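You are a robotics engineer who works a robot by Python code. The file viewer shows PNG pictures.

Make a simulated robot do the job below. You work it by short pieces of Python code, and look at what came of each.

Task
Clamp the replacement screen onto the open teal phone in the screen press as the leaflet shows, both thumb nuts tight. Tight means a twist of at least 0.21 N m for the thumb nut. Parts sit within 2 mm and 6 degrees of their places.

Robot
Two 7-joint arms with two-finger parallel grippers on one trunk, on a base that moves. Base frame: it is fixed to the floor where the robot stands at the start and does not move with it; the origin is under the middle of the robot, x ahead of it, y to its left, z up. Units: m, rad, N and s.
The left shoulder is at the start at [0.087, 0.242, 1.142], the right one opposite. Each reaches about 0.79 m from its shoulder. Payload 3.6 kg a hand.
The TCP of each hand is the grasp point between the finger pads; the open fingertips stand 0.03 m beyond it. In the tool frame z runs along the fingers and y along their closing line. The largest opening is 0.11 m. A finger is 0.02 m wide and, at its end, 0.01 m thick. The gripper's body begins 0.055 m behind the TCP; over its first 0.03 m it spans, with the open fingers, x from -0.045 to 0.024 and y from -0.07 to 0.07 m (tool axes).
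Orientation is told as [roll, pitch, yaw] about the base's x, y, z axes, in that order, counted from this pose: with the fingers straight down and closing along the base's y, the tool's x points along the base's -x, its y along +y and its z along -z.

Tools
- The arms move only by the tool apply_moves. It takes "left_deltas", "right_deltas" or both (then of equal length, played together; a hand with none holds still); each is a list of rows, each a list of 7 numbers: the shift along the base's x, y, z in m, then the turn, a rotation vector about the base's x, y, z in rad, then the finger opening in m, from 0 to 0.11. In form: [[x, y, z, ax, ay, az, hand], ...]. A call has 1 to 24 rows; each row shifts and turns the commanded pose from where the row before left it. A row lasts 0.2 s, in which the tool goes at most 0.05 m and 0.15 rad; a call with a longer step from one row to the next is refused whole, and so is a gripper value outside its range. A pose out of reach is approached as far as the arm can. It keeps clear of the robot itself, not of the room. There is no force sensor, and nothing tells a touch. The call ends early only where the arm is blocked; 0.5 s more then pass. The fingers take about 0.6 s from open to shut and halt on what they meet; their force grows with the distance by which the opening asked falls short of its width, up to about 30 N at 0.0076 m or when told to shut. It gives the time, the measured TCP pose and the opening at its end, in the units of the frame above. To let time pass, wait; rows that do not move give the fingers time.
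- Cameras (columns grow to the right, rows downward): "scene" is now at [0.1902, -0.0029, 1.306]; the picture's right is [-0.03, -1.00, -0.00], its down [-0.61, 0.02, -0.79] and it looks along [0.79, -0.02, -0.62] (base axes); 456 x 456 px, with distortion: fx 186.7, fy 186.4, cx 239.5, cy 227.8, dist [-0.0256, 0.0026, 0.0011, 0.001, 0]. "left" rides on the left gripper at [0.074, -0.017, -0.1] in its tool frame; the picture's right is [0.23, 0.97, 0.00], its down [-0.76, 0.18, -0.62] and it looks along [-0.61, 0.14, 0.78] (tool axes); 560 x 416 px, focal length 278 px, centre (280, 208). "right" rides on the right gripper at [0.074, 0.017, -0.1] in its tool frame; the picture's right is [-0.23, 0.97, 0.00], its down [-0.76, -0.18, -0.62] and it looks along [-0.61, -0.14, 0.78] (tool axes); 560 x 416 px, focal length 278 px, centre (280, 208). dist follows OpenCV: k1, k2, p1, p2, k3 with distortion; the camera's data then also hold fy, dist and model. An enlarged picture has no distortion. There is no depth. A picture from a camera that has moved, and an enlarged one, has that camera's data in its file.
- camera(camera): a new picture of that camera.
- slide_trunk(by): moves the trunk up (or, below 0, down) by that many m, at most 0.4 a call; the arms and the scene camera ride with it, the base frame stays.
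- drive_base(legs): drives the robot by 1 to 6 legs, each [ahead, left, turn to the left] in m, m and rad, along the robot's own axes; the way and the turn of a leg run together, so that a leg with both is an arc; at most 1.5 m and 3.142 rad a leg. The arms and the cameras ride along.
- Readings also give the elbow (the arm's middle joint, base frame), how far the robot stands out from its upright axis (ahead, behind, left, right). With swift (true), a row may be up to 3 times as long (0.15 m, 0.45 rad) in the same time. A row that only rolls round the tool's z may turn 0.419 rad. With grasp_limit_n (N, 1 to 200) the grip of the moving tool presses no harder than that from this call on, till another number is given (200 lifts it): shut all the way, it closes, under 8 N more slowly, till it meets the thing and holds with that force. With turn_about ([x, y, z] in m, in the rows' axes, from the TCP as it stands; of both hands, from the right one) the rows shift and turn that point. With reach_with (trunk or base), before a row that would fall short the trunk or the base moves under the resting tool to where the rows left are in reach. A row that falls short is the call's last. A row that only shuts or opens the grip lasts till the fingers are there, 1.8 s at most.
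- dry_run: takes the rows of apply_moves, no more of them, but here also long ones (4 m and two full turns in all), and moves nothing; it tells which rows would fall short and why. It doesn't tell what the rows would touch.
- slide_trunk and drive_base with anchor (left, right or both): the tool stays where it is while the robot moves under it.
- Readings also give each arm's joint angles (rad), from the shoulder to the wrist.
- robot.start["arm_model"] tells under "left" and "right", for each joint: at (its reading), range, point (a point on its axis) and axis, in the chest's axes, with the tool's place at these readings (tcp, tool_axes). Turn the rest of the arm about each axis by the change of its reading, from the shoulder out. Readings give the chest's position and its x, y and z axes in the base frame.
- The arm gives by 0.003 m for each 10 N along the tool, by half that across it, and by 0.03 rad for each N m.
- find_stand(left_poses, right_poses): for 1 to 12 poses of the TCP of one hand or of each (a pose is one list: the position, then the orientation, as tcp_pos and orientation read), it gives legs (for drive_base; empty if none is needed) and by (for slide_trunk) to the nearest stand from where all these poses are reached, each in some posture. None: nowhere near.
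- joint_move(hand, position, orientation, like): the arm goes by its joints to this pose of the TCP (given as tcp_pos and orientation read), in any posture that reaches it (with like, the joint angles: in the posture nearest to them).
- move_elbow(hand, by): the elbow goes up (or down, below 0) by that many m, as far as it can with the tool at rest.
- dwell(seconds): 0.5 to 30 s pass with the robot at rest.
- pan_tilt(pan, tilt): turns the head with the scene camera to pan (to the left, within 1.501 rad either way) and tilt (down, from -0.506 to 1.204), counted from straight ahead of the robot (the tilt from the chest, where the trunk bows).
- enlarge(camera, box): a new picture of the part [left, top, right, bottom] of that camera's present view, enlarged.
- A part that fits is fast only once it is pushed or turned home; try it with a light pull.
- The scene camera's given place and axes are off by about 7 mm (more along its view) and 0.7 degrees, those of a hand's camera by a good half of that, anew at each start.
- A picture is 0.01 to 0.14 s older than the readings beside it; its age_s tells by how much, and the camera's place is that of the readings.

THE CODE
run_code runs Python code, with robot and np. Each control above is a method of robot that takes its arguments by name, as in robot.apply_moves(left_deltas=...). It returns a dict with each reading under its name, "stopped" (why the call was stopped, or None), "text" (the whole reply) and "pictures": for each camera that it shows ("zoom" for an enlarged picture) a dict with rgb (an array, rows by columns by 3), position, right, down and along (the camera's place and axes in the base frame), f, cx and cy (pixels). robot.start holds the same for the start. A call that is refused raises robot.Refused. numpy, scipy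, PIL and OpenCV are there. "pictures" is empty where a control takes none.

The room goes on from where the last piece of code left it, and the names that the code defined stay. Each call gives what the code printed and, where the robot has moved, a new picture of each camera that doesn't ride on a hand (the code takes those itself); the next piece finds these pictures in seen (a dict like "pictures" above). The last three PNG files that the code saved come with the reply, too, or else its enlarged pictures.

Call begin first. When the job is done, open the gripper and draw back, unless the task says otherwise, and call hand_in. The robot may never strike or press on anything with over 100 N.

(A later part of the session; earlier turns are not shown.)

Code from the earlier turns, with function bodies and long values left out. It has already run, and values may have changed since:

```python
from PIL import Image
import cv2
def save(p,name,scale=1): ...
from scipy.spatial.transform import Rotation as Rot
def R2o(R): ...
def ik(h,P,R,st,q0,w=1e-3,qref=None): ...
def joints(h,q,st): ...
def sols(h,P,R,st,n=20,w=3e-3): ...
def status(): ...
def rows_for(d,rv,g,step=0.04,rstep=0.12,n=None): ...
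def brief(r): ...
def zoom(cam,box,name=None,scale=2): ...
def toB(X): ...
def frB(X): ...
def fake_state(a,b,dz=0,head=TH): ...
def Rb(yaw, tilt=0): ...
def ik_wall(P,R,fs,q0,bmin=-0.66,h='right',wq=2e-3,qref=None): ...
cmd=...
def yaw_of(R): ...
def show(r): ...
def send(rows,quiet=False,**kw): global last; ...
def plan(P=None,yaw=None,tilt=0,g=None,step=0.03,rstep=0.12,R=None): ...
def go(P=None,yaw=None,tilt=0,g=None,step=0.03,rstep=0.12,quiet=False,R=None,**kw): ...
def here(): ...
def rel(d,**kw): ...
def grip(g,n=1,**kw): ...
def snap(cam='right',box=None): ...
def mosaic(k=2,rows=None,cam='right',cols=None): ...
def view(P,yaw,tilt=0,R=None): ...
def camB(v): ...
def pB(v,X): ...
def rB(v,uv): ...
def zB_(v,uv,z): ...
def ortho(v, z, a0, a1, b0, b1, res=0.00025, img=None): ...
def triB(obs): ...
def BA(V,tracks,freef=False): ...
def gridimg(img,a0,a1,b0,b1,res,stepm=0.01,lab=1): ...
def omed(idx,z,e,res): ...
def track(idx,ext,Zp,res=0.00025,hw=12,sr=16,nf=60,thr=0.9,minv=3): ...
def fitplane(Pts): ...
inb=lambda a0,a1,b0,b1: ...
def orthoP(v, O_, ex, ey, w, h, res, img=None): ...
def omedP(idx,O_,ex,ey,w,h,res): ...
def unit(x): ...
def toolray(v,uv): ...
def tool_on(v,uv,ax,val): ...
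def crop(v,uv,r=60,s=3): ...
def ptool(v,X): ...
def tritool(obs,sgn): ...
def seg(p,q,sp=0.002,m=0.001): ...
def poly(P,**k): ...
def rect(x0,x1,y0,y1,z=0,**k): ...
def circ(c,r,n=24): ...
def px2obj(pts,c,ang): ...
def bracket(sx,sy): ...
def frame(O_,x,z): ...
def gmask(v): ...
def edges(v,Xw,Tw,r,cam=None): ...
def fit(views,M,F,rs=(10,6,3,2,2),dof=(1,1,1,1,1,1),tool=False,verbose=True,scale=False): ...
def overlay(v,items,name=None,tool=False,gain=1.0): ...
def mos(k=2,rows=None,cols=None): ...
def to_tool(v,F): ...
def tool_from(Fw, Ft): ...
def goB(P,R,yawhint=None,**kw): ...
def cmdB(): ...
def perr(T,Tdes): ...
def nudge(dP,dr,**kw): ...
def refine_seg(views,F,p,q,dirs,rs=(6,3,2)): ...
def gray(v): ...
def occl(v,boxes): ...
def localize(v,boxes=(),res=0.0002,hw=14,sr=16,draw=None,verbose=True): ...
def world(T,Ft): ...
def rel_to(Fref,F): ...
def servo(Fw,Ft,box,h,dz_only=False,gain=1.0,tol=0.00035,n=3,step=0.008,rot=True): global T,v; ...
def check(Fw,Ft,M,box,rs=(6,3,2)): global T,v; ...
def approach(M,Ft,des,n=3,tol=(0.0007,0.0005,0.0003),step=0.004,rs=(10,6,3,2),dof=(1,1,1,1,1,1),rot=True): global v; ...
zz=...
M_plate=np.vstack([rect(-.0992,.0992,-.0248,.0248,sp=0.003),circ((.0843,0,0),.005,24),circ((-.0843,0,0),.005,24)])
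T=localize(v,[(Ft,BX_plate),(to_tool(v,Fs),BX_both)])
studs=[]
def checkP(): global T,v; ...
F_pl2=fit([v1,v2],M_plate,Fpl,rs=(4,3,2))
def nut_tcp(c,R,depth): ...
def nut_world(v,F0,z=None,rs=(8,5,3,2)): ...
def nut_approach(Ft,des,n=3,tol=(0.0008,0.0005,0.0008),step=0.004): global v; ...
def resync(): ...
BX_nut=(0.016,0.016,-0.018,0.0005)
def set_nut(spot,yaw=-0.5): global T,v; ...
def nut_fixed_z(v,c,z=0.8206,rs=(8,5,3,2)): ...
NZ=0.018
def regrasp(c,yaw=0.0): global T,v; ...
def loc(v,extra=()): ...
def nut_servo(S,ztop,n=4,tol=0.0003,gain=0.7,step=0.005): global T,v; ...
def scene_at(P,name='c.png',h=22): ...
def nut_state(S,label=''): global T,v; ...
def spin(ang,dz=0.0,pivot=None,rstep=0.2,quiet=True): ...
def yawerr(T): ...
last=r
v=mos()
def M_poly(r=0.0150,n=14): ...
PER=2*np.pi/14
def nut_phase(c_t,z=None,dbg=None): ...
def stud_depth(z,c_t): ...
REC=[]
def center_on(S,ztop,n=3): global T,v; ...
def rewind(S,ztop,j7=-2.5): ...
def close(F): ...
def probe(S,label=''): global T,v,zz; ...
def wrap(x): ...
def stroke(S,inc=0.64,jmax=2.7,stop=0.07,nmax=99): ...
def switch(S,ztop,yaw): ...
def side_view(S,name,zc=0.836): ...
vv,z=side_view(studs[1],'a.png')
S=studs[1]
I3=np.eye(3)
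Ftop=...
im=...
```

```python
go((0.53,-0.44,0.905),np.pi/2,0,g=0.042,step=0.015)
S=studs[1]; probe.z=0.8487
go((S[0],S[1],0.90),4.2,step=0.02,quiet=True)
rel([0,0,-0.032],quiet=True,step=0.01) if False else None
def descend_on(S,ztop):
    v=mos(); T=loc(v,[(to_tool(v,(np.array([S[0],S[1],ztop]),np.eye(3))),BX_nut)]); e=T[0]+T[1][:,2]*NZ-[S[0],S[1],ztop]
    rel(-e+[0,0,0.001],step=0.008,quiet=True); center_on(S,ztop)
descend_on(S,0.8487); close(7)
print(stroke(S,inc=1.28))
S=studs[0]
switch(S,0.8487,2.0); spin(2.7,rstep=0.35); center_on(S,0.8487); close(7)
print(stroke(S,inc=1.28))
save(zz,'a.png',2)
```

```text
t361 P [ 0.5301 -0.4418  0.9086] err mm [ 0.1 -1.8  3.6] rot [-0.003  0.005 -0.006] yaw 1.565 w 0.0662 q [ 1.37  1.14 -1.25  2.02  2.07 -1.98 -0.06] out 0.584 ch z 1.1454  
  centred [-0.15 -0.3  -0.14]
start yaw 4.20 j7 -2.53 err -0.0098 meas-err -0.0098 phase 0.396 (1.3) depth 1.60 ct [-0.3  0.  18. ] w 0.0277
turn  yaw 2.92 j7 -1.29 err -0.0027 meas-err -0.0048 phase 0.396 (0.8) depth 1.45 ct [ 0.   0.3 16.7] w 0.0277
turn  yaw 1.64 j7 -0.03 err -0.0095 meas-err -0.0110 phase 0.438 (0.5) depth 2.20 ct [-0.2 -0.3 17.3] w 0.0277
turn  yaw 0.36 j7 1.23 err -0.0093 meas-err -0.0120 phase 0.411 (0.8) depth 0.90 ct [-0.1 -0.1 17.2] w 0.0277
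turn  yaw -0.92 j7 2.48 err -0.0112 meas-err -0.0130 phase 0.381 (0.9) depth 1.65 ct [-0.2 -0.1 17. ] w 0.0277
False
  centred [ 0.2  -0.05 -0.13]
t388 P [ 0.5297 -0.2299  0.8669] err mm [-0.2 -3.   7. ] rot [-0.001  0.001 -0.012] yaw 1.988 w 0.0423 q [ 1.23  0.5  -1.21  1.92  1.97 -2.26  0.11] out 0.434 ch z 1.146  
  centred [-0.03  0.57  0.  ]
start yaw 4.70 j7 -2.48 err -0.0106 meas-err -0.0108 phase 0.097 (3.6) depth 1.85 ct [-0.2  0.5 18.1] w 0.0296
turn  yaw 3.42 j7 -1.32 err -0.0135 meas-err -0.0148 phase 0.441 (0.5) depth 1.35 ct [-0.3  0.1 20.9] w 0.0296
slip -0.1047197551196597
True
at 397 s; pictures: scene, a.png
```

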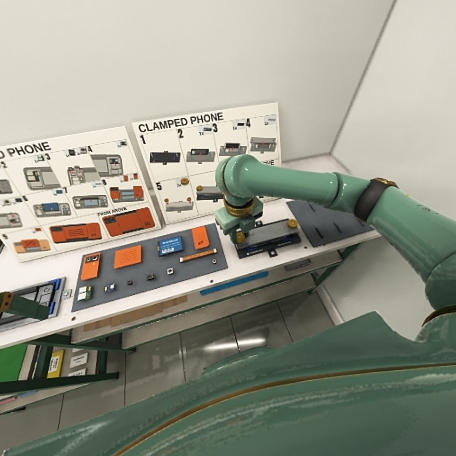

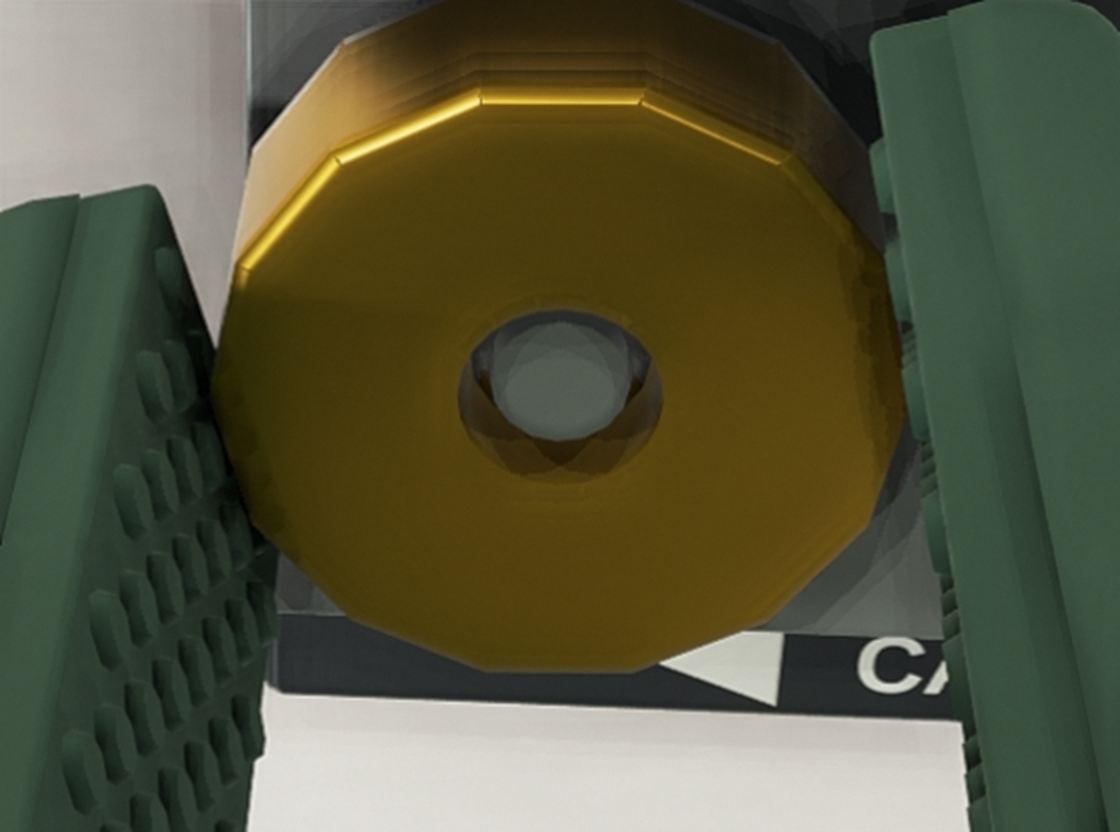

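```python
def stud_depth(z,c_t):
    im=cv2.GaussianBlur(z['rgb'].astype(np.float32),(0,0),0.8); ch=(im[...,0]-im[...,2])/(im.sum(2)+10); bl=im[...,2]
    def samp(I,P): uv=ptool(z,P).astype(np.float32); return cv2.remap(I,uv[:,:1],uv[:,1:],1)[:,0]
    a=np.linspace(-1.1,1.1,31)+0.22; U=np.c_[np.cos(a),np.sin(a),0*a]; best=[]
    for dx in np.arange(-0.002,0.002,0.00005):
        for dy in np.arange(-0.001,0.00101,0.0001):
            c=np.array(c_t)+[dx,dy,0]; best.append(((samp(ch,c+U*0.00432)-samp(ch,c+U*0.00412)).mean(),dx,dy))
    _,dx,dy=max(best); c=np.array(c_t)+[dx,dy,0]
    U=-U[3:-3]; best=[((samp(bl,c+U*0.00288+[0,0,d])-samp(bl,c+U*0.00312+[0,0,d])).mean(),d) for d in np.arange(-0.003,0.004,0.00003)]
    return max(best)[1],c
def probe(S,label=''):
    global v,T,zz
    v=mos(); v['cP']=v['mP']; T=loc(v,[((np.array([0,0,NZ]),np.eye(3)),(0.017,0.017,-0.001,0.019))])
    ct=T[1].T@(np.array([S[0],S[1],probe.z])-T[0]); zz=snap('right',[234,143,327,212]); d,ch=stud_depth(zz,ct); ph,cost,zz=nut_phase(ch,zz)
    ye=yawerr(T)
    print(label,'yaw %.2f j7 %.2f'%(cmd['yaw'],last['right_joint angles'][6]),'err %.4f'%ye,'meas-err %.4f'%Rot.from_matrix(v['mR']@v['cR'].T).as_rotvec()[2],'phase %.3f (%.1f)'%(ph,cost),'depth %.2f'%(d*1e3),'ct',np.round(ct*1e3,1),'w',last['right_gripper_width'])
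    REC.append((label,cmd['yaw'],ye,ph,d)); return ph,d,ye
probe.z=0.8483
cmd['P']=np.array(last['right_tcp_pos'])
print(stroke(S,inc=0.67,stop=0.09))
save(zz,'a.png',2)
```

```text
start yaw 3.42 j7 -1.32 err -0.0134 meas-err -0.0148 phase 0.445 (0.4) depth 1.14 ct [-0.3  0.1 21.4] w 0.0296
turn  yaw 2.75 j7 -0.69 err -0.0056 meas-err -0.0068 phase 0.445 (0.3) depth 1.08 ct [-0.4  0.  21.3] w 0.0296
turn  yaw 2.08 j7 -0.06 err -0.0097 meas-err -0.0110 phase 0.004 (0.1) depth 1.05 ct [-0.4 -0.  21.1] w 0.0296
turn  yaw 1.41 j7 0.59 err -0.0077 meas-err -0.0090 phase 0.011 (0.1) depth 0.93 ct [-0.4  0.1 21.3] w 0.0296
turn  yaw 0.74 j7 1.24 err -0.0107 meas-err -0.0110 phase 0.011 (0.5) depth 0.81 ct [-0.3 -0.  21.2] w 0.0296
turn  yaw 0.07 j7 1.88 err -0.0097 meas-err -0.0110 phase 0.019 (0.6) depth 0.78 ct [-0.3 -0.2 21.2] w 0.0296
turn  yaw -0.60 j7 2.52 err -0.0104 meas-err -0.0120 phase 0.045 (1.1) depth 0.54 ct [ 0.1 -0.3 21. ] w 0.0296
False
at 405 s; pictures: scene, a.png
```

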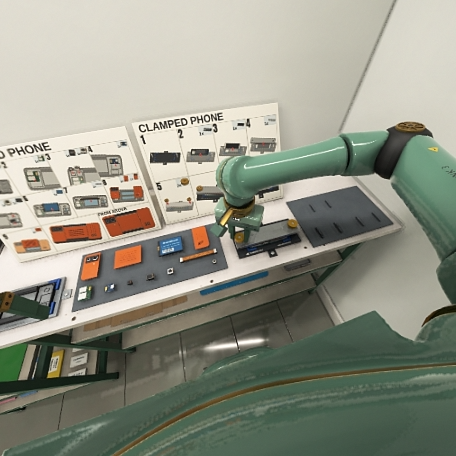

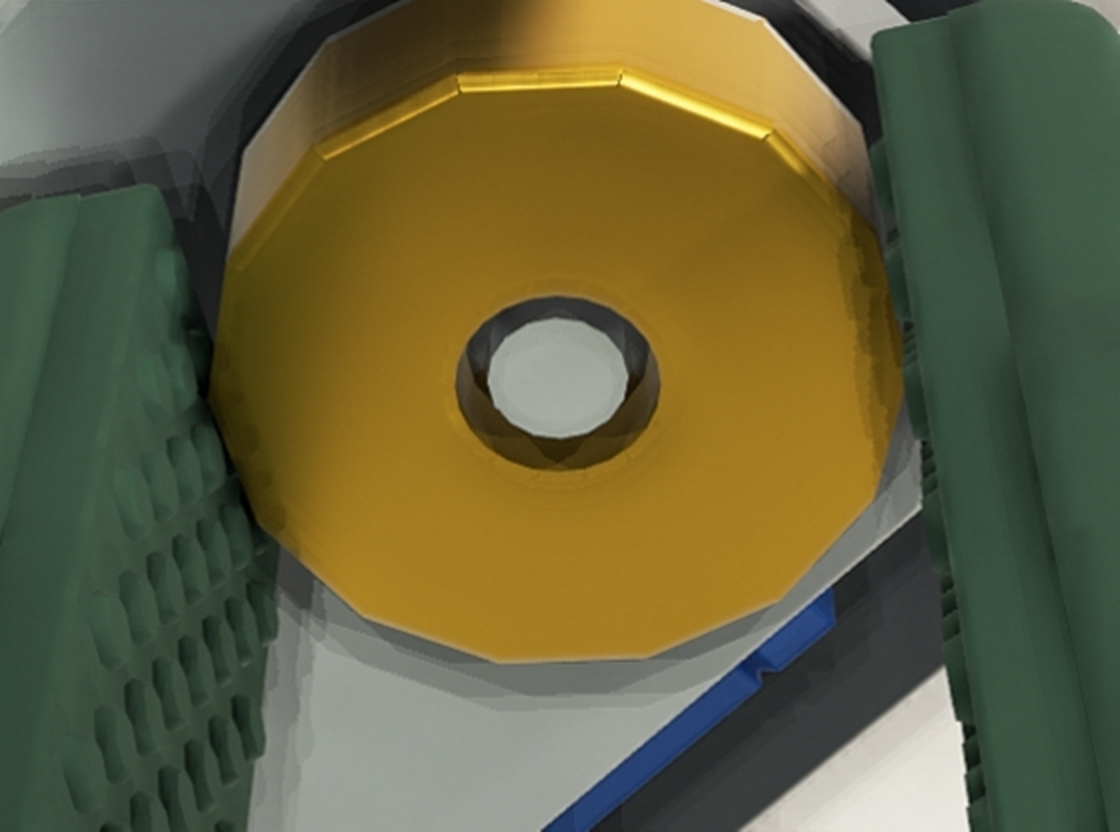

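```python
def center_on(S,ztop,n=3):
    global v,T
    for i in range(n+1):
        v=mos(); v['cP']=v['mP']; T=loc(v,[(to_tool(v,(np.array([S[0],S[1],ztop]),np.eye(3))),BX_nut)]); e=T[0]+T[1][:,2]*NZ-[S[0],S[1],ztop]
        if i==n or (np.abs(e[:2]).max()<0.0005 and abs(e[2])<0.0008): break
        rel(-e*0.8,quiet=True,step=0.004)
    print('  centred',np.round(e*1e3,2)); return e
def switch(S,ztop,yaw):
    grip(0.042,1,quiet=True); rel([0,0,0.032],step=0.012,quiet=True); cmd['P']=np.array(last['right_tcp_pos'])
    go((S[0],S[1],here()[2]),yaw,step=0.02,quiet=True)
    v=mos(); v['cP']=v['mP']; T=loc(v,[(to_tool(v,(np.array([S[0],S[1],ztop]),np.eye(3))),BX_nut)]); e=T[0]+T[1][:,2]*NZ-[S[0],S[1],ztop]
    rel(-e+[0,0,0.001],step=0.008,quiet=True); center_on(S,ztop); show(last)
probe.z=0.8473
rewind(S,0.8475,j7=-1.3); close(7)
print(stroke(S,inc=0.67,stop=0.09,nmax=5))
save(zz,'a.png',2)
S=studs[1]
switch(S,0.8475,3.3); close(7)
print(stroke(S,inc=0.67,stop=0.09,nmax=5))
save(zz,'b.png',2)
```

```text
centred [-0.23 -0.21  0.37]
start yaw 3.30 j7 -1.21 err -0.0129 meas-err -0.0122 phase 0.187 (0.4) depth 0.30 ct [-0.2  0.1 18.3] w 0.0295
turn  yaw 2.63 j7 -0.57 err -0.0095 meas-err -0.0132 phase 0.206 (0.3) depth 0.33 ct [-0.2  0.1 18. ] w 0.0295
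turn  yaw 1.96 j7 0.07 err -0.0065 meas-err -0.0084 phase 0.217 (0.2) depth 0.24 ct [-0.2  0.  17.9] w 0.0295
turn  yaw 1.29 j7 0.71 err -0.0089 meas-err -0.0074 phase 0.269 (0.2) depth 0.18 ct [ 0.4  0.  18. ] w 0.0297
turn  yaw 0.62 j7 1.35 err -0.0147 meas-err -0.0134 phase 0.060 (1.1) depth 0.06 ct [ 1.  -0.1 19.4] w 0.0278
slip -0.20943951023931956
True
  centred [-0.34 -0.1  -0.08]
t426 P [ 0.528  -0.3978  0.865 ] err mm [-0.9  0.4 -1.4] rot [ 0.003  0.006 -0.016] yaw -2.999 w 0.0416 q [ 1.05  0.96 -0.98  2.03  1.95 -2.12 -1.64] out 0.559 ch z 1.1438  
start yaw 3.30 j7 -1.64 err -0.0132 meas-err -0.0138 phase 0.217 (0.8) depth 0.36 ct [ 0.7 -0.1 18.4] w 0.0295
turn  yaw 2.63 j7 -0.99 err -0.0074 meas-err -0.0098 phase 0.236 (0.5) depth 0.27 ct [ 0.6 -0.1 18.6] w 0.0295
turn  yaw 1.96 j7 -0.33 err -0.0110 meas-err -0.0130 phase 0.247 (0.2) depth 0.33 ct [ 0.6  0.1 18.5] w 0.0295
turn  yaw 1.29 j7 0.32 err -0.0078 meas-err -0.0100 phase 0.262 (0.2) depth 0.24 ct [ 0.3 -0.1 18.4] w 0.0294
turn  yaw 0.62 j7 0.98 err -0.0086 meas-err -0.0100 phase 0.277 (0.7) depth 0.06 ct [ 0.1 -0.  18.6] w 0.0293
turn  yaw -0.05 j7 1.64 err -0.0108 meas-err -0.0130 phase 0.273 (0.9) depth -0.03 ct [ 0.2 -0.1 18.1] w 0.0293
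None
at 435 s; pictures: scene, a.png, b.png
```

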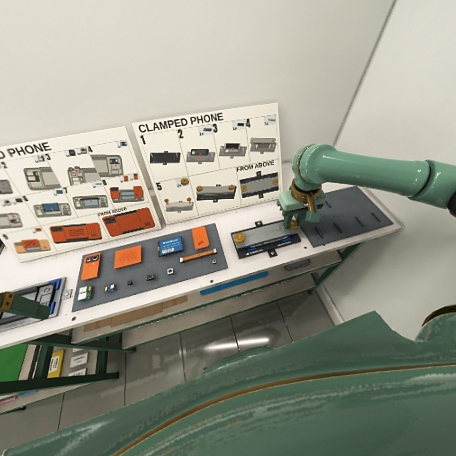

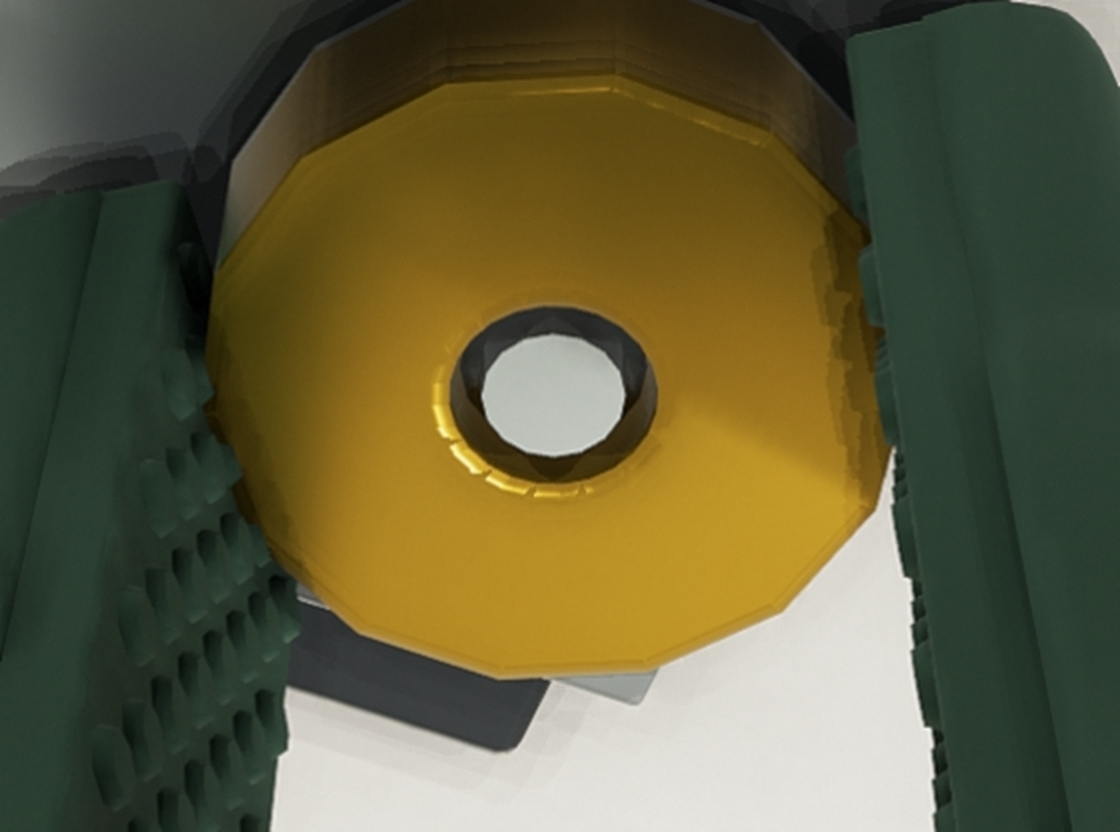

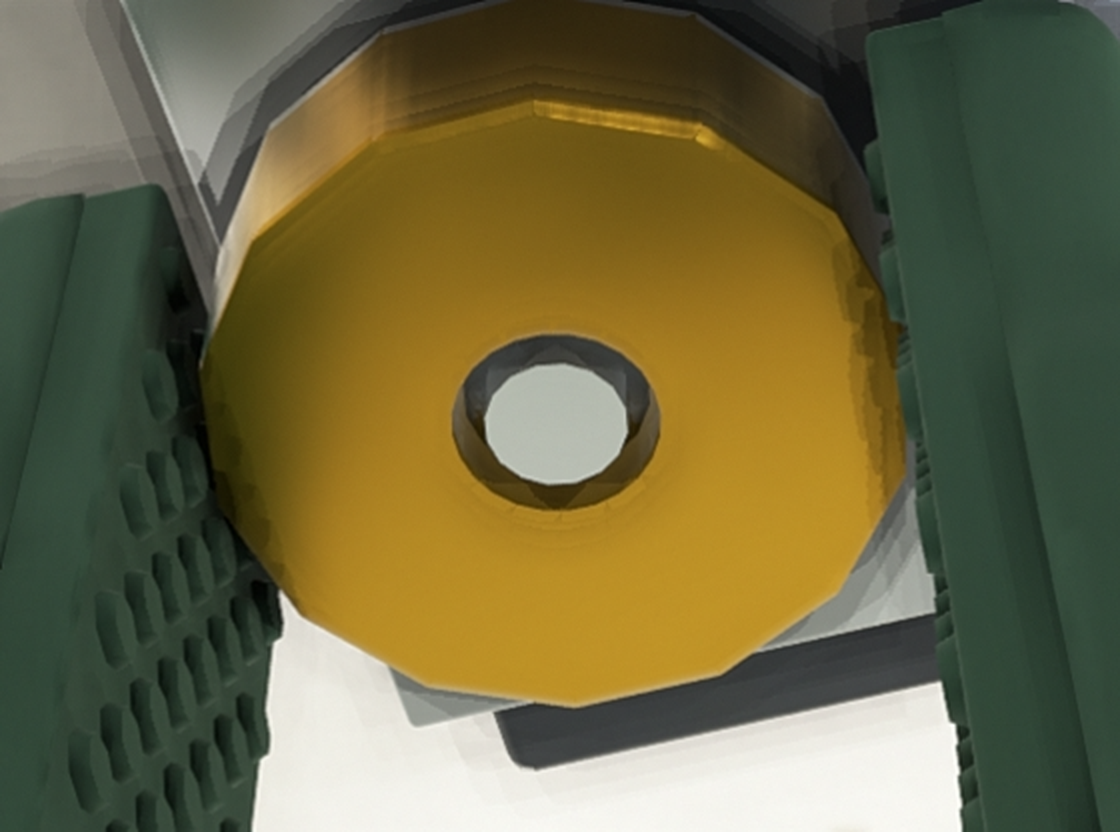

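```python
probe.z=0.847
rewind(S,0.847,j7=-1.5); close(7)
print(stroke(S,inc=0.3,stop=0.09,nmax=12))
save(zz,'a.png',2)
```

```text
centred [-0.1  -0.1  -0.24]
start yaw 3.16 j7 -1.50 err -0.0122 meas-err -0.0117 phase 0.209 (0.6) depth -0.21 ct [ 0.   0.  18.3] w 0.0295
turn  yaw 2.86 j7 -1.21 err -0.0089 meas-err -0.0107 phase 0.221 (0.4) depth -0.24 ct [ 0.2  0.3 17.5] w 0.0295
turn  yaw 2.56 j7 -0.92 err -0.0071 meas-err -0.0087 phase 0.239 (0.6) depth -0.36 ct [ 0.4 -0.1 18.4] w 0.0295
turn  yaw 2.26 j7 -0.62 err -0.0119 meas-err -0.0109 phase 0.269 (0.2) depth -0.27 ct [ 0.7 -0.1 18.1] w 0.0292
turn  yaw 1.96 j7 -0.34 err -0.0083 meas-err -0.0089 phase 0.269 (0.2) depth -0.30 ct [ 0.6  0.  18.2] w 0.0292
turn  yaw 1.66 j7 -0.04 err -0.0067 meas-err -0.0069 phase 0.284 (0.3) depth -0.27 ct [ 0.6 -0.2 18.2] w 0.0292
turn  yaw 1.36 j7 0.26 err -0.0104 meas-err -0.0119 phase 0.280 (0.2) depth -0.30 ct [ 0.7 -0.1 18.2] w 0.0292
turn  yaw 1.06 j7 0.55 err -0.0087 meas-err -0.0079 phase 0.280 (0.2) depth -0.33 ct [ 0.6 -0.1 18.2] w 0.0292
turn  yaw 0.76 j7 0.83 err -0.0043 meas-err -0.0069 phase 0.288 (0.2) depth -0.42 ct [ 0.7 -0.1 18. ] w 0.0292
turn  yaw 0.46 j7 1.13 err -0.0110 meas-err -0.0129 phase 0.303 (0.7) depth -0.48 ct [ 0.5 -0.1 18. ] w 0.0291
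turn  yaw 0.16 j7 1.43 err -0.0099 meas-err -0.0109 phase 0.314 (0.8) depth -0.51 ct [ 0.5 -0.1 18. ] w 0.0291
turn  yaw -0.14 j7 1.72 err -0.0111 meas-err -0.0109 phase 0.307 (0.7) depth -1.11 ct [ 0.4 -0.1 17.8] w 0.0291
turn  yaw -0.44 j7 2.01 err -0.0071 meas-err -0.0119 phase 0.445 (0.4) depth -1.20 ct [-0.8 -0.1 17.9] w 0.0284
slip 0.13837967640812188
True
at 450 s; pictures: scene, a.png
```

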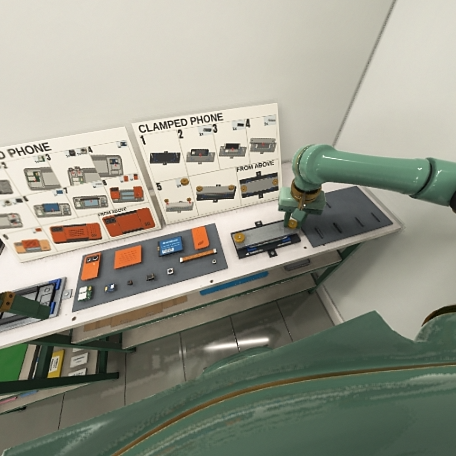

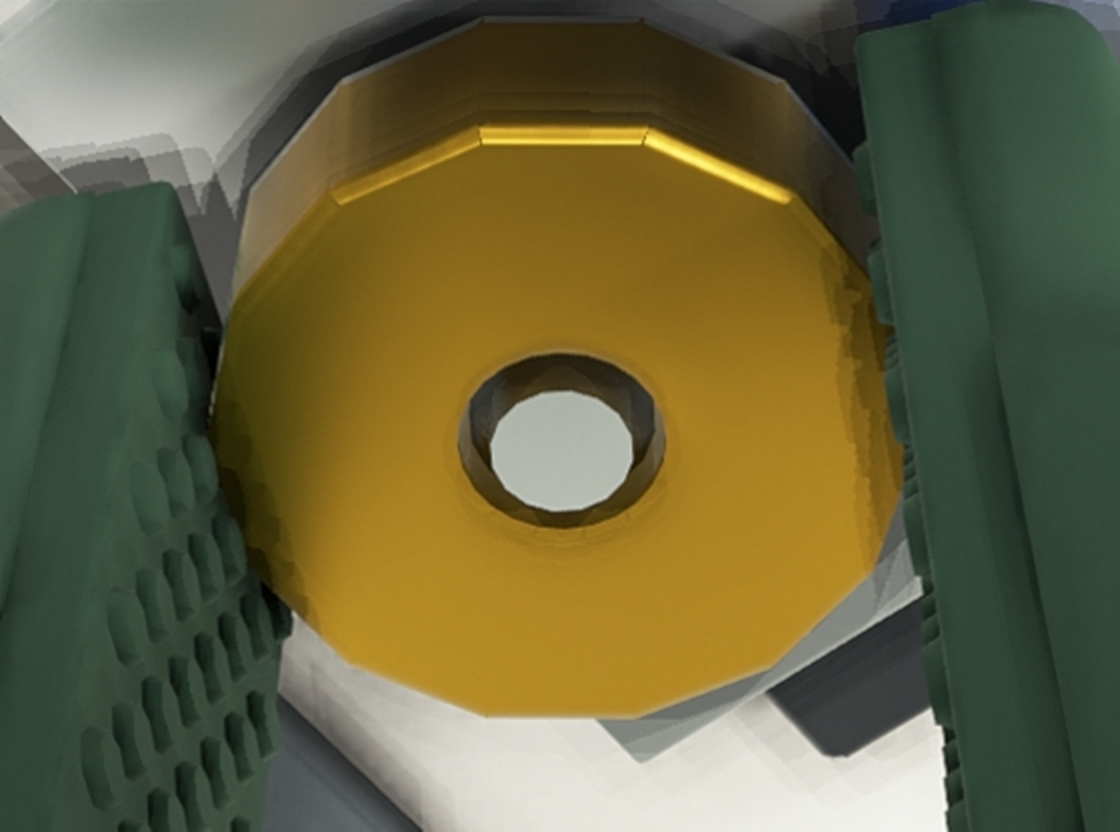

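```python
def steps(S,n,inc=0.15,label='step ',dz=0.0):
    out=[]
    for k in range(n):
        if last['right_joint angles'][6]+inc>2.8: break
        spin(-inc,dz,rstep=0.08); out.append(probe(S,label))
    return np.array(out)
o=steps(S,5)
save(zz,'a.png',2)
```

```text
step  yaw -0.59 j7 2.16 err -0.0098 meas-err -0.0109 phase 0.052 (0.9) depth -1.17 ct [-0.5 -0.1 18.1] w 0.0274
step  yaw -0.74 j7 2.31 err -0.0071 meas-err -0.0099 phase 0.045 (1.3) depth -1.17 ct [-0.5 -0.1 18. ] w 0.0274
step  yaw -0.89 j7 2.46 err -0.0087 meas-err -0.0119 phase 0.052 (1.1) depth -0.60 ct [-0.5 -0.1 18. ] w 0.0274
step  yaw -1.04 j7 2.61 err -0.0090 meas-err -0.0129 phase 0.071 (0.8) depth -1.08 ct [-0.5 -0.1 17.9] w 0.0274
step  yaw -1.19 j7 2.76 err -0.0084 meas-err -0.0119 phase 0.071 (0.6) depth -1.14 ct [-0.5 -0.1 17.8] w 0.0274
at 453 s; pictures: scene, a.png
```

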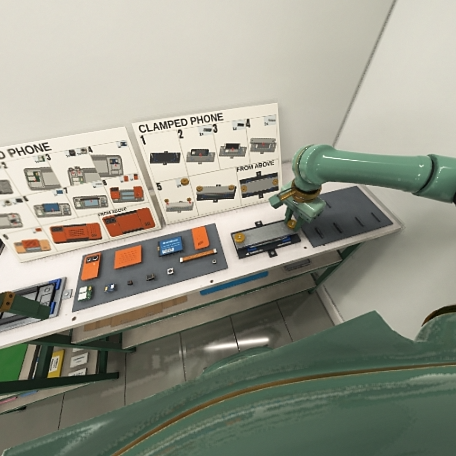

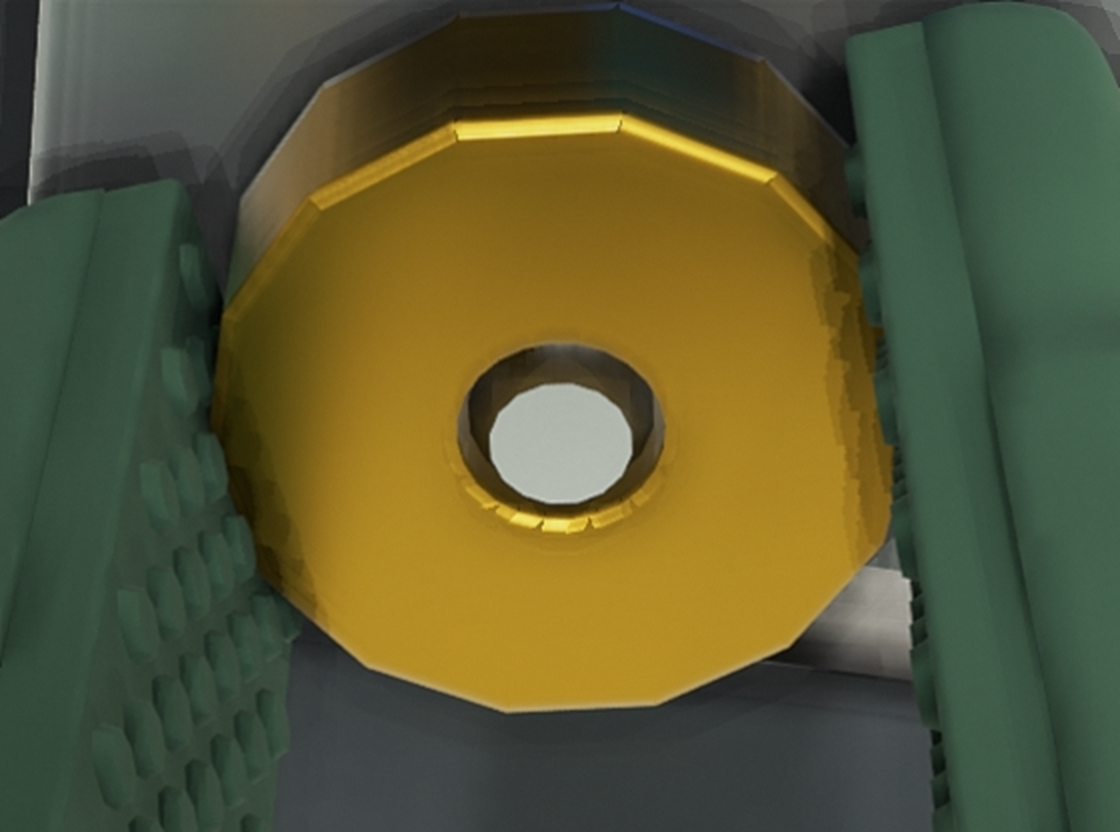

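```python
def stud_depth(z,c_t):
    im=cv2.GaussianBlur(z['rgb'].astype(np.float32),(0,0),0.8); ch=(im[...,0]-im[...,2])/(im.sum(2)+10); bl=im[...,2]; lr=np.log(im[...,0]+10)
    def samp(I,P): uv=ptool(z,P).astype(np.float32); return cv2.remap(I,uv[:,:1],uv[:,1:],1)[:,0]
    a=np.linspace(0,2*np.pi,60,endpoint=False); U=np.c_[np.cos(a),np.sin(a),0*a]; best=[]
    for dx in np.arange(-0.002,0.002,0.00004):
        for dy in np.arange(-0.001,0.00101,0.0001):
            c=np.array(c_t)+[dx,dy,0]; best.append((np.sqrt(np.clip(samp(lr,c+U*0.00436)-samp(lr,c+U*0.00412),0,None)).mean(),dx,dy))
    _,dx,dy=max(best); c=np.array(c_t)+[dx,dy,0]
    best=[((samp(bl,c+U*0.00280+[0,0,d])-samp(bl,c+U*0.00310+[0,0,d])).mean(),d) for d in np.arange(-0.003,0.003,0.00003)]
    return max(best)[1],c
probe(S,'right')
S=studs[0]; probe.z=0.8465
switch(S,0.8467,2.0); spin(2.5,rstep=0.35); center_on(S,0.8467); close(7)
probe(S,'start')
def run(S,inc,n,label='turn '):
    "turn until the nut stays behind twice in a row"
    ph0=REC[-1][3]; bad=0
    for k in range(n):
        if last['right_joint angles'][6]+inc>2.8: return False
        spin(-inc,-inc*0.00016,rstep=0.1); ph,d,ye=probe(S,label)
        bad=bad+1 if abs(wrap(ph-ph0))>0.08 else 0; ph0=ph
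        if bad>=2: return True
    return False
print(run(S,0.3,17))
save(zz,'a.png',2)
```

```text
right yaw -1.19 j7 2.76 err -0.0084 meas-err -0.0119 phase 0.060 (0.6) depth -0.90 ct [-0.5 -0.1 17.8] w 0.0274
  centred [-0.58  0.07  0.23]
t464 P [ 0.5296 -0.2292  0.8644] err mm [ 0.4  1.3 -0.9] rot [-0.002  0.007 -0.01 ] yaw 1.990 w 0.0427 q [ 1.15  0.47 -1.12  1.92  1.99 -2.37  0.15] out 0.429 ch z 1.1454  
  centred [-0.4  -0.16  0.18]
start yaw 4.50 j7 -2.31 err -0.0101 meas-err -0.0088 phase 0.198 (1.1) depth -0.15 ct [ 0.  -0.1 19.3] w 0.0275
turn  yaw 4.20 j7 -2.04 err -0.0133 meas-err -0.0148 phase 0.213 (2.0) depth -0.09 ct [ 0.   0.2 18.9] w 0.0278
turn  yaw 3.90 j7 -1.77 err -0.0067 meas-err -0.0078 phase 0.165 (1.6) depth -0.18 ct [ 0.2  0.2 18.8] w 0.0273
turn  yaw 3.60 j7 -1.49 err -0.0075 meas-err -0.0098 phase 0.187 (1.3) depth -0.15 ct [ 0.3  0.1 18.8] w 0.0273
turn  yaw 3.30 j7 -1.21 err -0.0078 meas-err -0.0108 phase 0.172 (0.9) depth -0.24 ct [ 0.4  0.1 18.6] w 0.0273
turn  yaw 3.00 j7 -0.92 err -0.0069 meas-err -0.0068 phase 0.168 (0.6) depth -0.27 ct [ 0.5  0.  18.6] w 0.0273
turn  yaw 2.70 j7 -0.64 err -0.0081 meas-err -0.0108 phase 0.168 (0.6) depth -0.39 ct [ 0.6  0.1 18.4] w 0.0273
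turn  yaw 2.40 j7 -0.36 err -0.0076 meas-err -0.0090 phase 0.168 (0.5) depth -0.39 ct [ 0.6 -0.1 18.4] w 0.0273
turn  yaw 2.10 j7 -0.07 err -0.0105 meas-err -0.0130 phase 0.168 (0.4) depth -0.45 ct [ 0.5 -0.  18.2] w 0.0273
turn  yaw 1.80 j7 0.22 err -0.0107 meas-err -0.0140 phase 0.168 (0.4) depth -0.54 ct [ 0.5  0.  18.3] w 0.0273
turn  yaw 1.50 j7 0.51 err -0.0134 meas-err -0.0160 phase 0.172 (0.4) depth -0.60 ct [ 0.4  0.  18.4] w 0.0273
turn  yaw 1.20 j7 0.80 err -0.0127 meas-err -0.0140 phase 0.172 (0.4) depth -0.63 ct [ 0.4 -0.  18.4] w 0.0273
turn  yaw 0.90 j7 1.08 err -0.0088 meas-err -0.0090 phase 0.172 (0.4) depth -0.69 ct [ 0.3 -0.1 18.4] w 0.0278
turn  yaw 0.60 j7 1.38 err -0.0115 meas-err -0.0120 phase 0.165 (0.9) depth -0.75 ct [ 0.2 -0.1 18.4] w 0.0276
turn  yaw 0.30 j7 1.67 err -0.0131 meas-err -0.0150 phase 0.168 (0.6) depth -0.84 ct [ 0.1 -0.2 18.4] w 0.0276
turn  yaw 0.00 j7 1.96 err -0.0160 meas-err -0.0180 phase 0.172 (1.1) depth -0.87 ct [ 0.1 -0.2 18.3] w 0.0276
turn  yaw -0.30 j7 2.24 err -0.0120 meas-err -0.0140 phase 0.165 (1.0) depth -0.90 ct [ 0.  -0.2 18.3] w 0.0276
turn  yaw -0.60 j7 2.54 err -0.0141 meas-err -0.0150 phase 0.198 (1.6) depth -0.93 ct [-0.1 -0.2 18.2] w 0.0276
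False
at 484 s; pictures: scene, a.png
```

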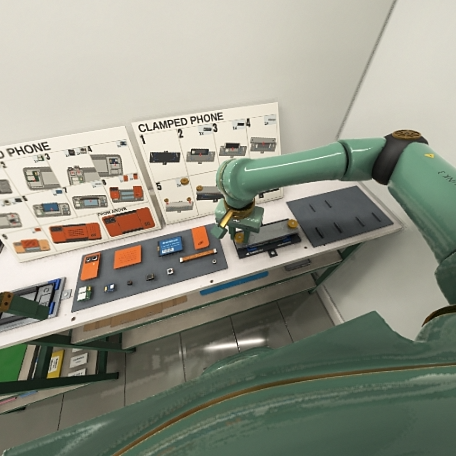

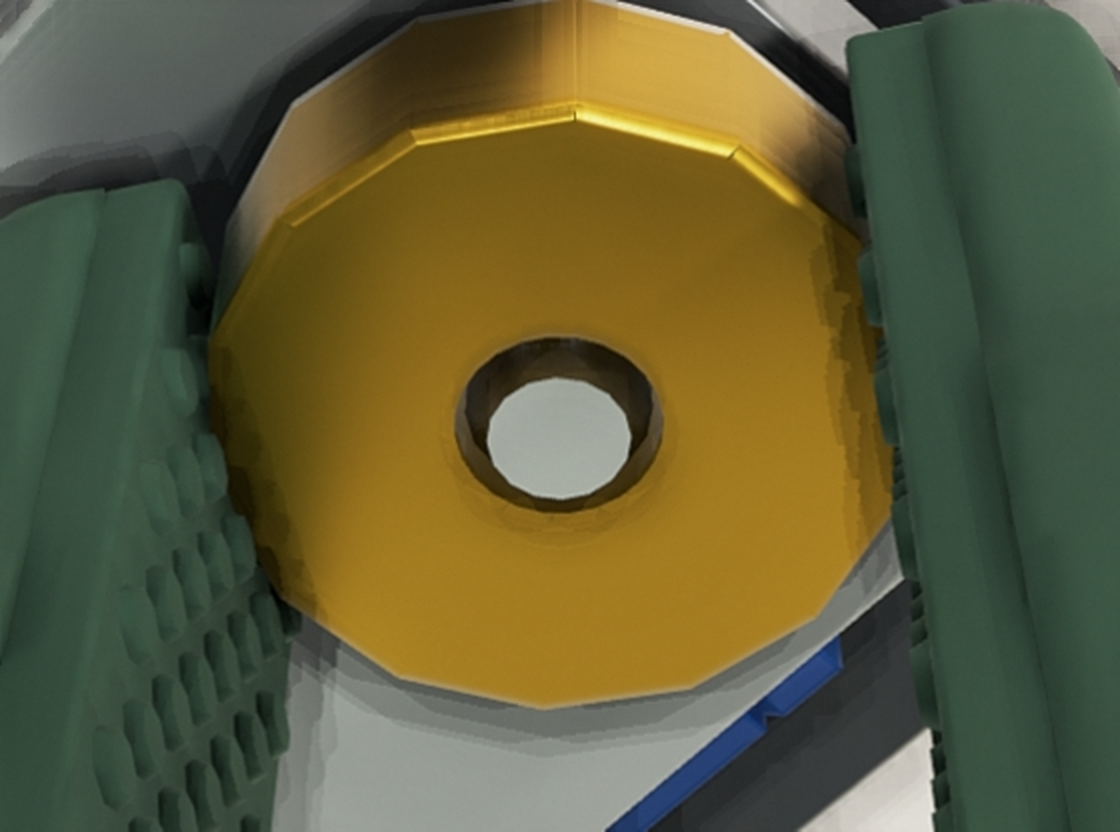

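```python
probe.z=0.846
rewind(S,0.846,j7=-1.0); close(7); probe(S,'start')
stalled=run(S,0.3,11); print(stalled)
save(zz,'a.png',2)
if not stalled:
    S=studs[1]; switch(S,0.846,2.8); close(7); probe(S,'start')
    print(run(S,0.3,11))
    save(zz,'b.png',2)
```

```text
centred [0.04 0.34 0.39]
start yaw 3.02 j7 -0.93 err -0.0092 meas-err -0.0107 phase 0.138 (0.2) depth -0.99 ct [-0.1  0.  18.1] w 0.0294
turn  yaw 2.72 j7 -0.65 err -0.0109 meas-err -0.0127 phase 0.142 (0.2) depth -1.02 ct [ 0.1  0.1 17.8] w 0.0294
turn  yaw 2.42 j7 -0.36 err -0.0140 meas-err -0.0159 phase 0.138 (0.2) depth -1.11 ct [ 0.   0.  17.9] w 0.0294
turn  yaw 2.12 j7 -0.08 err -0.0120 meas-err -0.0149 phase 0.142 (0.2) depth -1.17 ct [ 0.   0.1 17.8] w 0.0294
turn  yaw 1.82 j7 0.20 err -0.0056 meas-err -0.0069 phase 0.146 (0.3) depth -1.23 ct [ 0.1  0.1 17.8] w 0.0294
turn  yaw 1.52 j7 0.49 err -0.0105 meas-err -0.0109 phase 0.146 (0.3) depth -1.23 ct [ 0.1  0.1 17.8] w 0.0294
turn  yaw 1.22 j7 0.79 err -0.0112 meas-err -0.0119 phase 0.142 (0.2) depth -1.32 ct [ 0.1  0.  18. ] w 0.0294
turn  yaw 0.92 j7 1.07 err -0.0101 meas-err -0.0109 phase 0.142 (0.4) depth -1.35 ct [ 0.1 -0.  17.8] w 0.0294
turn  yaw 0.62 j7 1.36 err -0.0090 meas-err -0.0119 phase 0.146 (0.6) depth -1.41 ct [ 0.1 -0.1 17.9] w 0.0294
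turn  yaw 0.32 j7 1.65 err -0.0064 meas-err -0.0079 phase 0.157 (0.5) depth -1.44 ct [-0.2 -0.1 17.8] w 0.0297
turn  yaw 0.02 j7 1.94 err -0.0127 meas-err -0.0129 phase 0.355 (0.8) depth -1.47 ct [ 0.1 -0.2 18.2] w 0.0292
turn  yaw -0.28 j7 2.23 err -0.0112 meas-err -0.0109 phase 0.176 (1.4) depth -1.50 ct [ 0.3 -0.2 18.6] w 0.0276
True
at 501 s; pictures: scene, a.png
```

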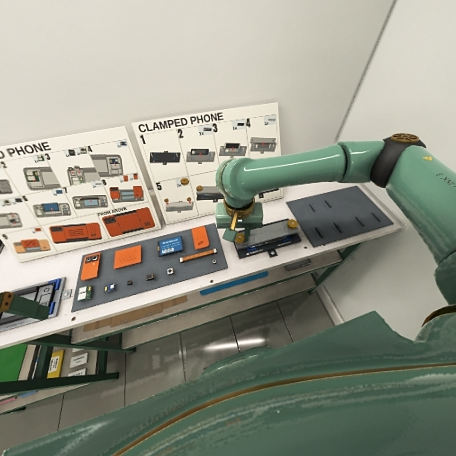

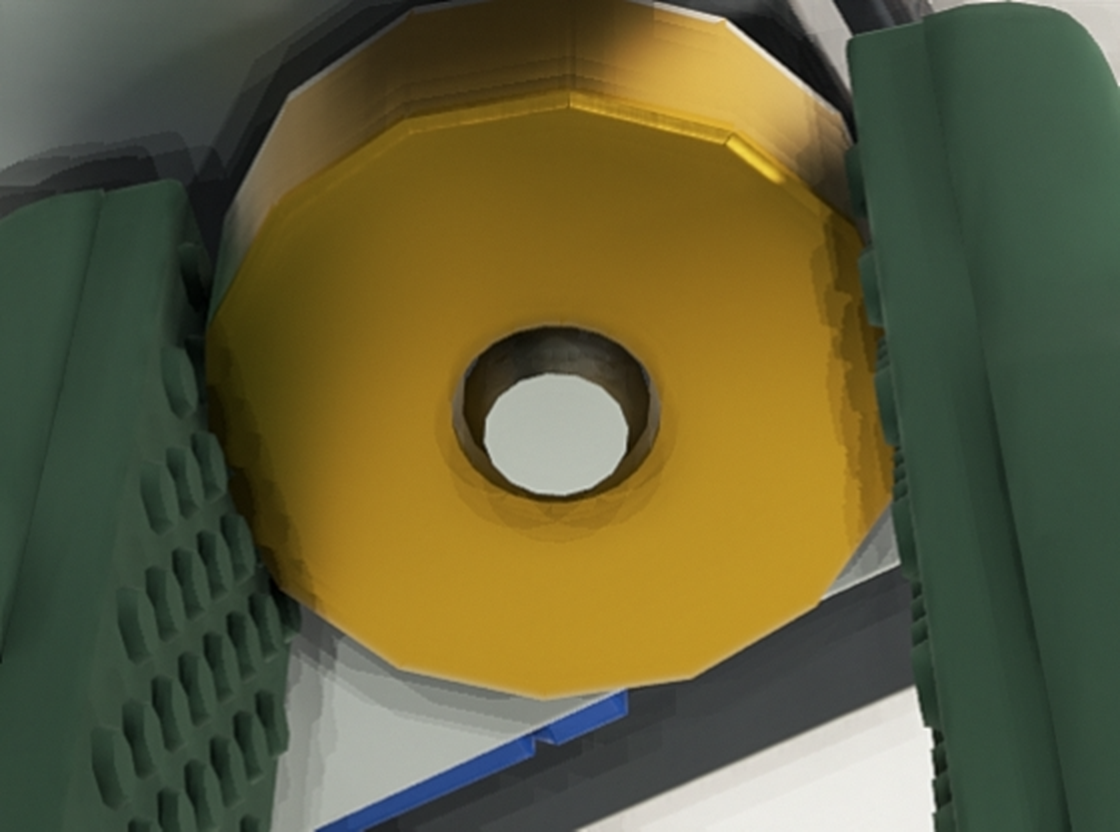

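```python
S=studs[1]; probe.z=0.8457; switch(S,0.846,4.2); close(7); probe(S,'start')
print(run(S,0.3,17))
save(zz,'b.png',2)
```

```text
centred [ 0.27 -0.18 -0.03]
t512 P [ 0.528  -0.398   0.8644] err mm [-1.7  0.9  0.6] rot [ 0.004 -0.003 -0.015] yaw -2.098 w 0.0414 q [ 0.84  0.85 -0.7   2.03  1.99 -2.39 -2.44] out 0.541 ch z 1.1447  
start yaw 4.20 j7 -2.44 err -0.0142 meas-err -0.0138 phase 0.030 (1.1) depth -0.96 ct [ 0.   0.  17.6] w 0.0284
turn  yaw 3.90 j7 -2.16 err -0.0160 meas-err -0.0178 phase 0.056 (0.8) depth -0.93 ct [ 0.1  0.  17.2] w 0.0284
turn  yaw 3.60 j7 -1.88 err -0.0126 meas-err -0.0138 phase 0.052 (0.8) depth -0.96 ct [ 0.  -0.1 17.6] w 0.0284
turn  yaw 3.30 j7 -1.59 err -0.0124 meas-err -0.0128 phase 0.049 (0.6) depth -1.05 ct [ 0.1 -0.1 17.4] w 0.0284
turn  yaw 3.00 j7 -1.31 err -0.0118 meas-err -0.0128 phase 0.049 (0.3) depth -1.11 ct [ 0.2 -0.1 16.9] w 0.0284
turn  yaw 2.70 j7 -1.02 err -0.0140 meas-err -0.0128 phase 0.045 (0.6) depth -1.11 ct [ 0.3  0.3 16.6] w 0.0284
turn  yaw 2.40 j7 -0.73 err -0.0139 meas-err -0.0160 phase 0.045 (0.2) depth -1.26 ct [-0.  -0.2 17.6] w 0.0284
turn  yaw 2.10 j7 -0.45 err -0.0093 meas-err -0.0100 phase 0.060 (0.2) depth -1.29 ct [-0.3 -0.  17.7] w 0.0288
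turn  yaw 1.80 j7 -0.15 err -0.0148 meas-err -0.0150 phase 0.064 (0.2) depth -1.29 ct [-0.2 -0.1 17.7] w 0.0287
turn  yaw 1.50 j7 0.14 err -0.0114 meas-err -0.0120 phase 0.093 (0.2) depth -1.32 ct [-0.6 -0.1 17.6] w 0.0287
turn  yaw 1.20 j7 0.44 err -0.0111 meas-err -0.0120 phase 0.127 (0.2) depth -1.41 ct [-0.8 -0.  17.7] w 0.0294
turn  yaw 0.90 j7 0.74 err -0.0134 meas-err -0.0140 phase 0.333 (1.0) depth -1.44 ct [-0.3 -0.  18.3] w 0.0297
turn  yaw 0.60 j7 1.03 err -0.0140 meas-err -0.0130 phase 0.183 (0.9) depth -1.38 ct [-0.8  0.  18.3] w 0.0286
True
at 527 s; pictures: scene, b.png
```

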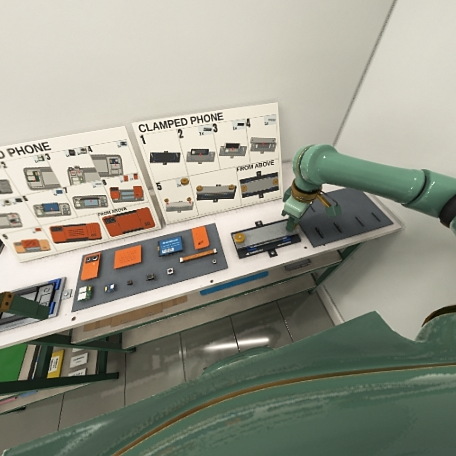

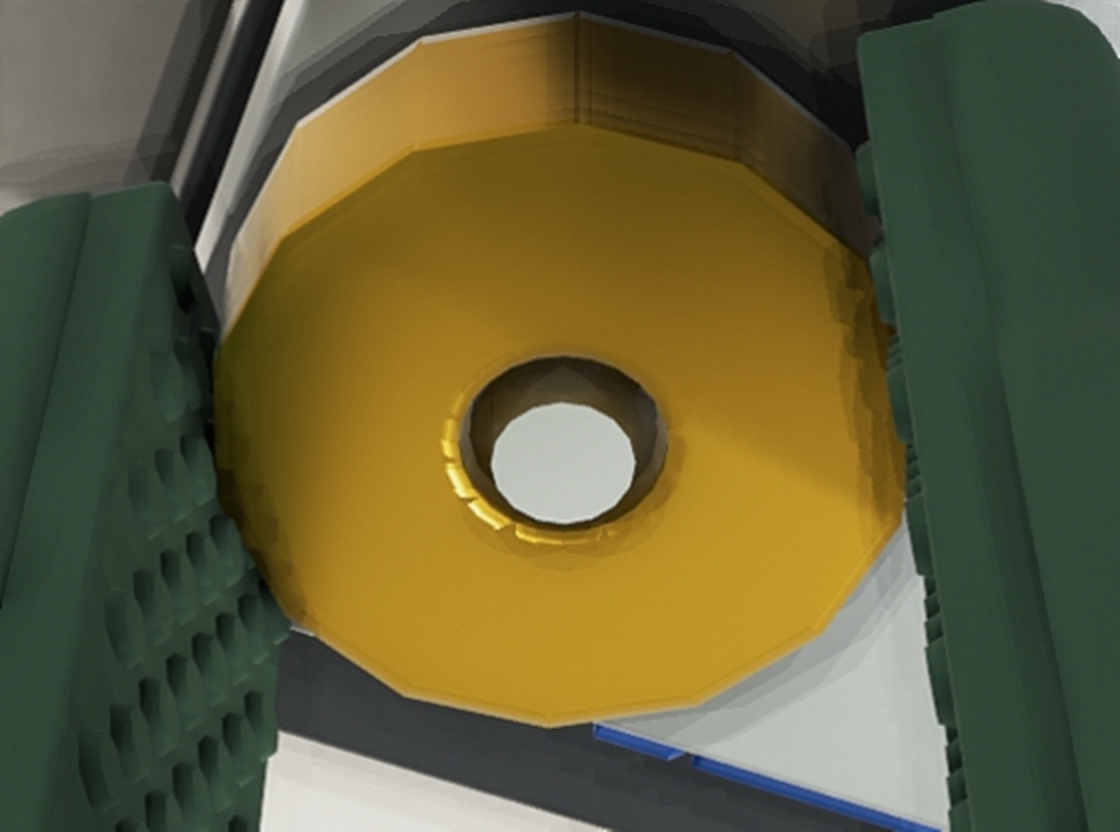

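```python
def fine(S,n,inc=0.1,label=''):
    out=[]
    for k in range(n+1):
        if k:
            if last['right_joint angles'][6]+inc>2.85: break
            spin(-inc,0,rstep=0.05)
        global v,T,zz
        v=mos(); v['cP']=v['mP']; T=loc(v,[((np.array([0,0,NZ]),np.eye(3)),(0.017,0.017,-0.001,0.019))])
        ct=T[1].T@(np.array([S[0],S[1],probe.z])-T[0]); zz=snap('right',[234,143,327,212]); d,ch=stud_depth(zz,ct); ph,cost,zz=nut_phase(ch,zz)
        ye=yawerr(T); psi=cmd['yaw']+ye+ph
        if out:
            dpsi=(psi-out[-1][0]+inc/2+PER/2)%PER-PER/2-inc/2; psi=out[-1][0]+dpsi
        else: psi0=psi
        out.append((psi,ye,last['right_gripper_width'],d))
        print(label,'yaw %.2f j7 %.2f'%(cmd['yaw'],last['right_joint angles'][6]),'err %.4f'%ye,'nut turned %.3f'%(psi0-psi),'abs %.3f'%(psi%PER),'(%.1f)'%cost,'depth %.2f'%(d*1e3),'ct',np.round(ct*1e3,1),'w',last['right_gripper_width'])
    return np.array(out)
rewind(S,0.8455,j7=-0.8); close(13)
o=fine(S,16)
save(zz,'a.png',2)
```

```text
centred [ 0.39  0.38 -0.23]
 yaw 2.46 j7 -0.78 err -0.0157 nut turned 0.000 abs 0.308 (0.2) depth -1.47 ct [-0.3 -0.1 17.1] w 0.0294
 yaw 2.36 j7 -0.70 err -0.0012 nut turned -0.004 abs 0.312 (0.1) depth -1.38 ct [-1.5 -0.  17. ] w 0.0295
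 yaw 2.26 j7 -0.59 err -0.0139 nut turned -0.004 abs 0.312 (0.3) depth -1.38 ct [-1.2  0.  17. ] w 0.0287
 yaw 2.16 j7 -0.49 err -0.0141 nut turned -0.005 abs 0.313 (0.3) depth -1.41 ct [-0.8 -0.  17. ] w 0.0281
 yaw 2.06 j7 -0.40 err -0.0101 nut turned 0.002 abs 0.306 (0.5) depth -1.38 ct [-0.8  0.1 17.4] w 0.0274
 yaw 1.96 j7 -0.31 err -0.0025 nut turned 0.079 abs 0.229 (0.5) depth -1.38 ct [-0.8 -0.1 17.1] w 0.0274
 yaw 1.86 j7 -0.22 err 0.0029 nut turned 0.174 abs 0.135 (0.5) depth -1.41 ct [-0.7  0.1 17.2] w 0.0275
 yaw 1.76 j7 -0.12 err -0.0003 nut turned 0.273 abs 0.035 (0.4) depth -1.38 ct [-0.7 -0.1 17.1] w 0.0275
 yaw 1.66 j7 -0.03 err 0.0036 nut turned 0.366 abs 0.391 (0.5) depth -1.38 ct [-0.6 -0.3 16.9] w 0.0275
 yaw 1.56 j7 0.07 err -0.0039 nut turned 0.466 abs 0.291 (0.4) depth -1.41 ct [-0.7 -0.1 17. ] w 0.0277
 yaw 1.46 j7 0.17 err -0.0027 nut turned 0.549 abs 0.208 (0.3) depth -1.44 ct [-0.5 -0.  17. ] w 0.0276
 yaw 1.36 j7 0.27 err -0.0010 nut turned 0.622 abs 0.135 (0.2) depth -1.47 ct [-0.2 -0.  17.2] w 0.0279
 yaw 1.26 j7 0.37 err -0.0014 nut turned 0.666 abs 0.091 (0.2) depth -1.50 ct [ 0.6 -0.1 17.1] w 0.0285
 yaw 1.16 j7 0.46 err 0.0018 nut turned 0.725 abs 0.032 (0.2) depth -1.50 ct [ 0.7 -0.  17.1] w 0.0287
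 yaw 1.06 j7 0.56 err -0.0061 nut turned 0.725 abs 0.032 (0.7) depth -1.47 ct [ 0.7  0.  17.3] w 0.0292
 yaw 0.96 j7 0.66 err -0.0032 nut turned 0.728 abs 0.029 (1.1) depth -1.44 ct [ 1.1 -0.  17.4] w 0.0295
 yaw 0.86 j7 0.76 err -0.0044 nut turned 0.736 abs 0.021 (1.0) depth -1.50 ct [ 1.   0.  17.5] w 0.0294
at 546 s; pictures: scene, a.png
```

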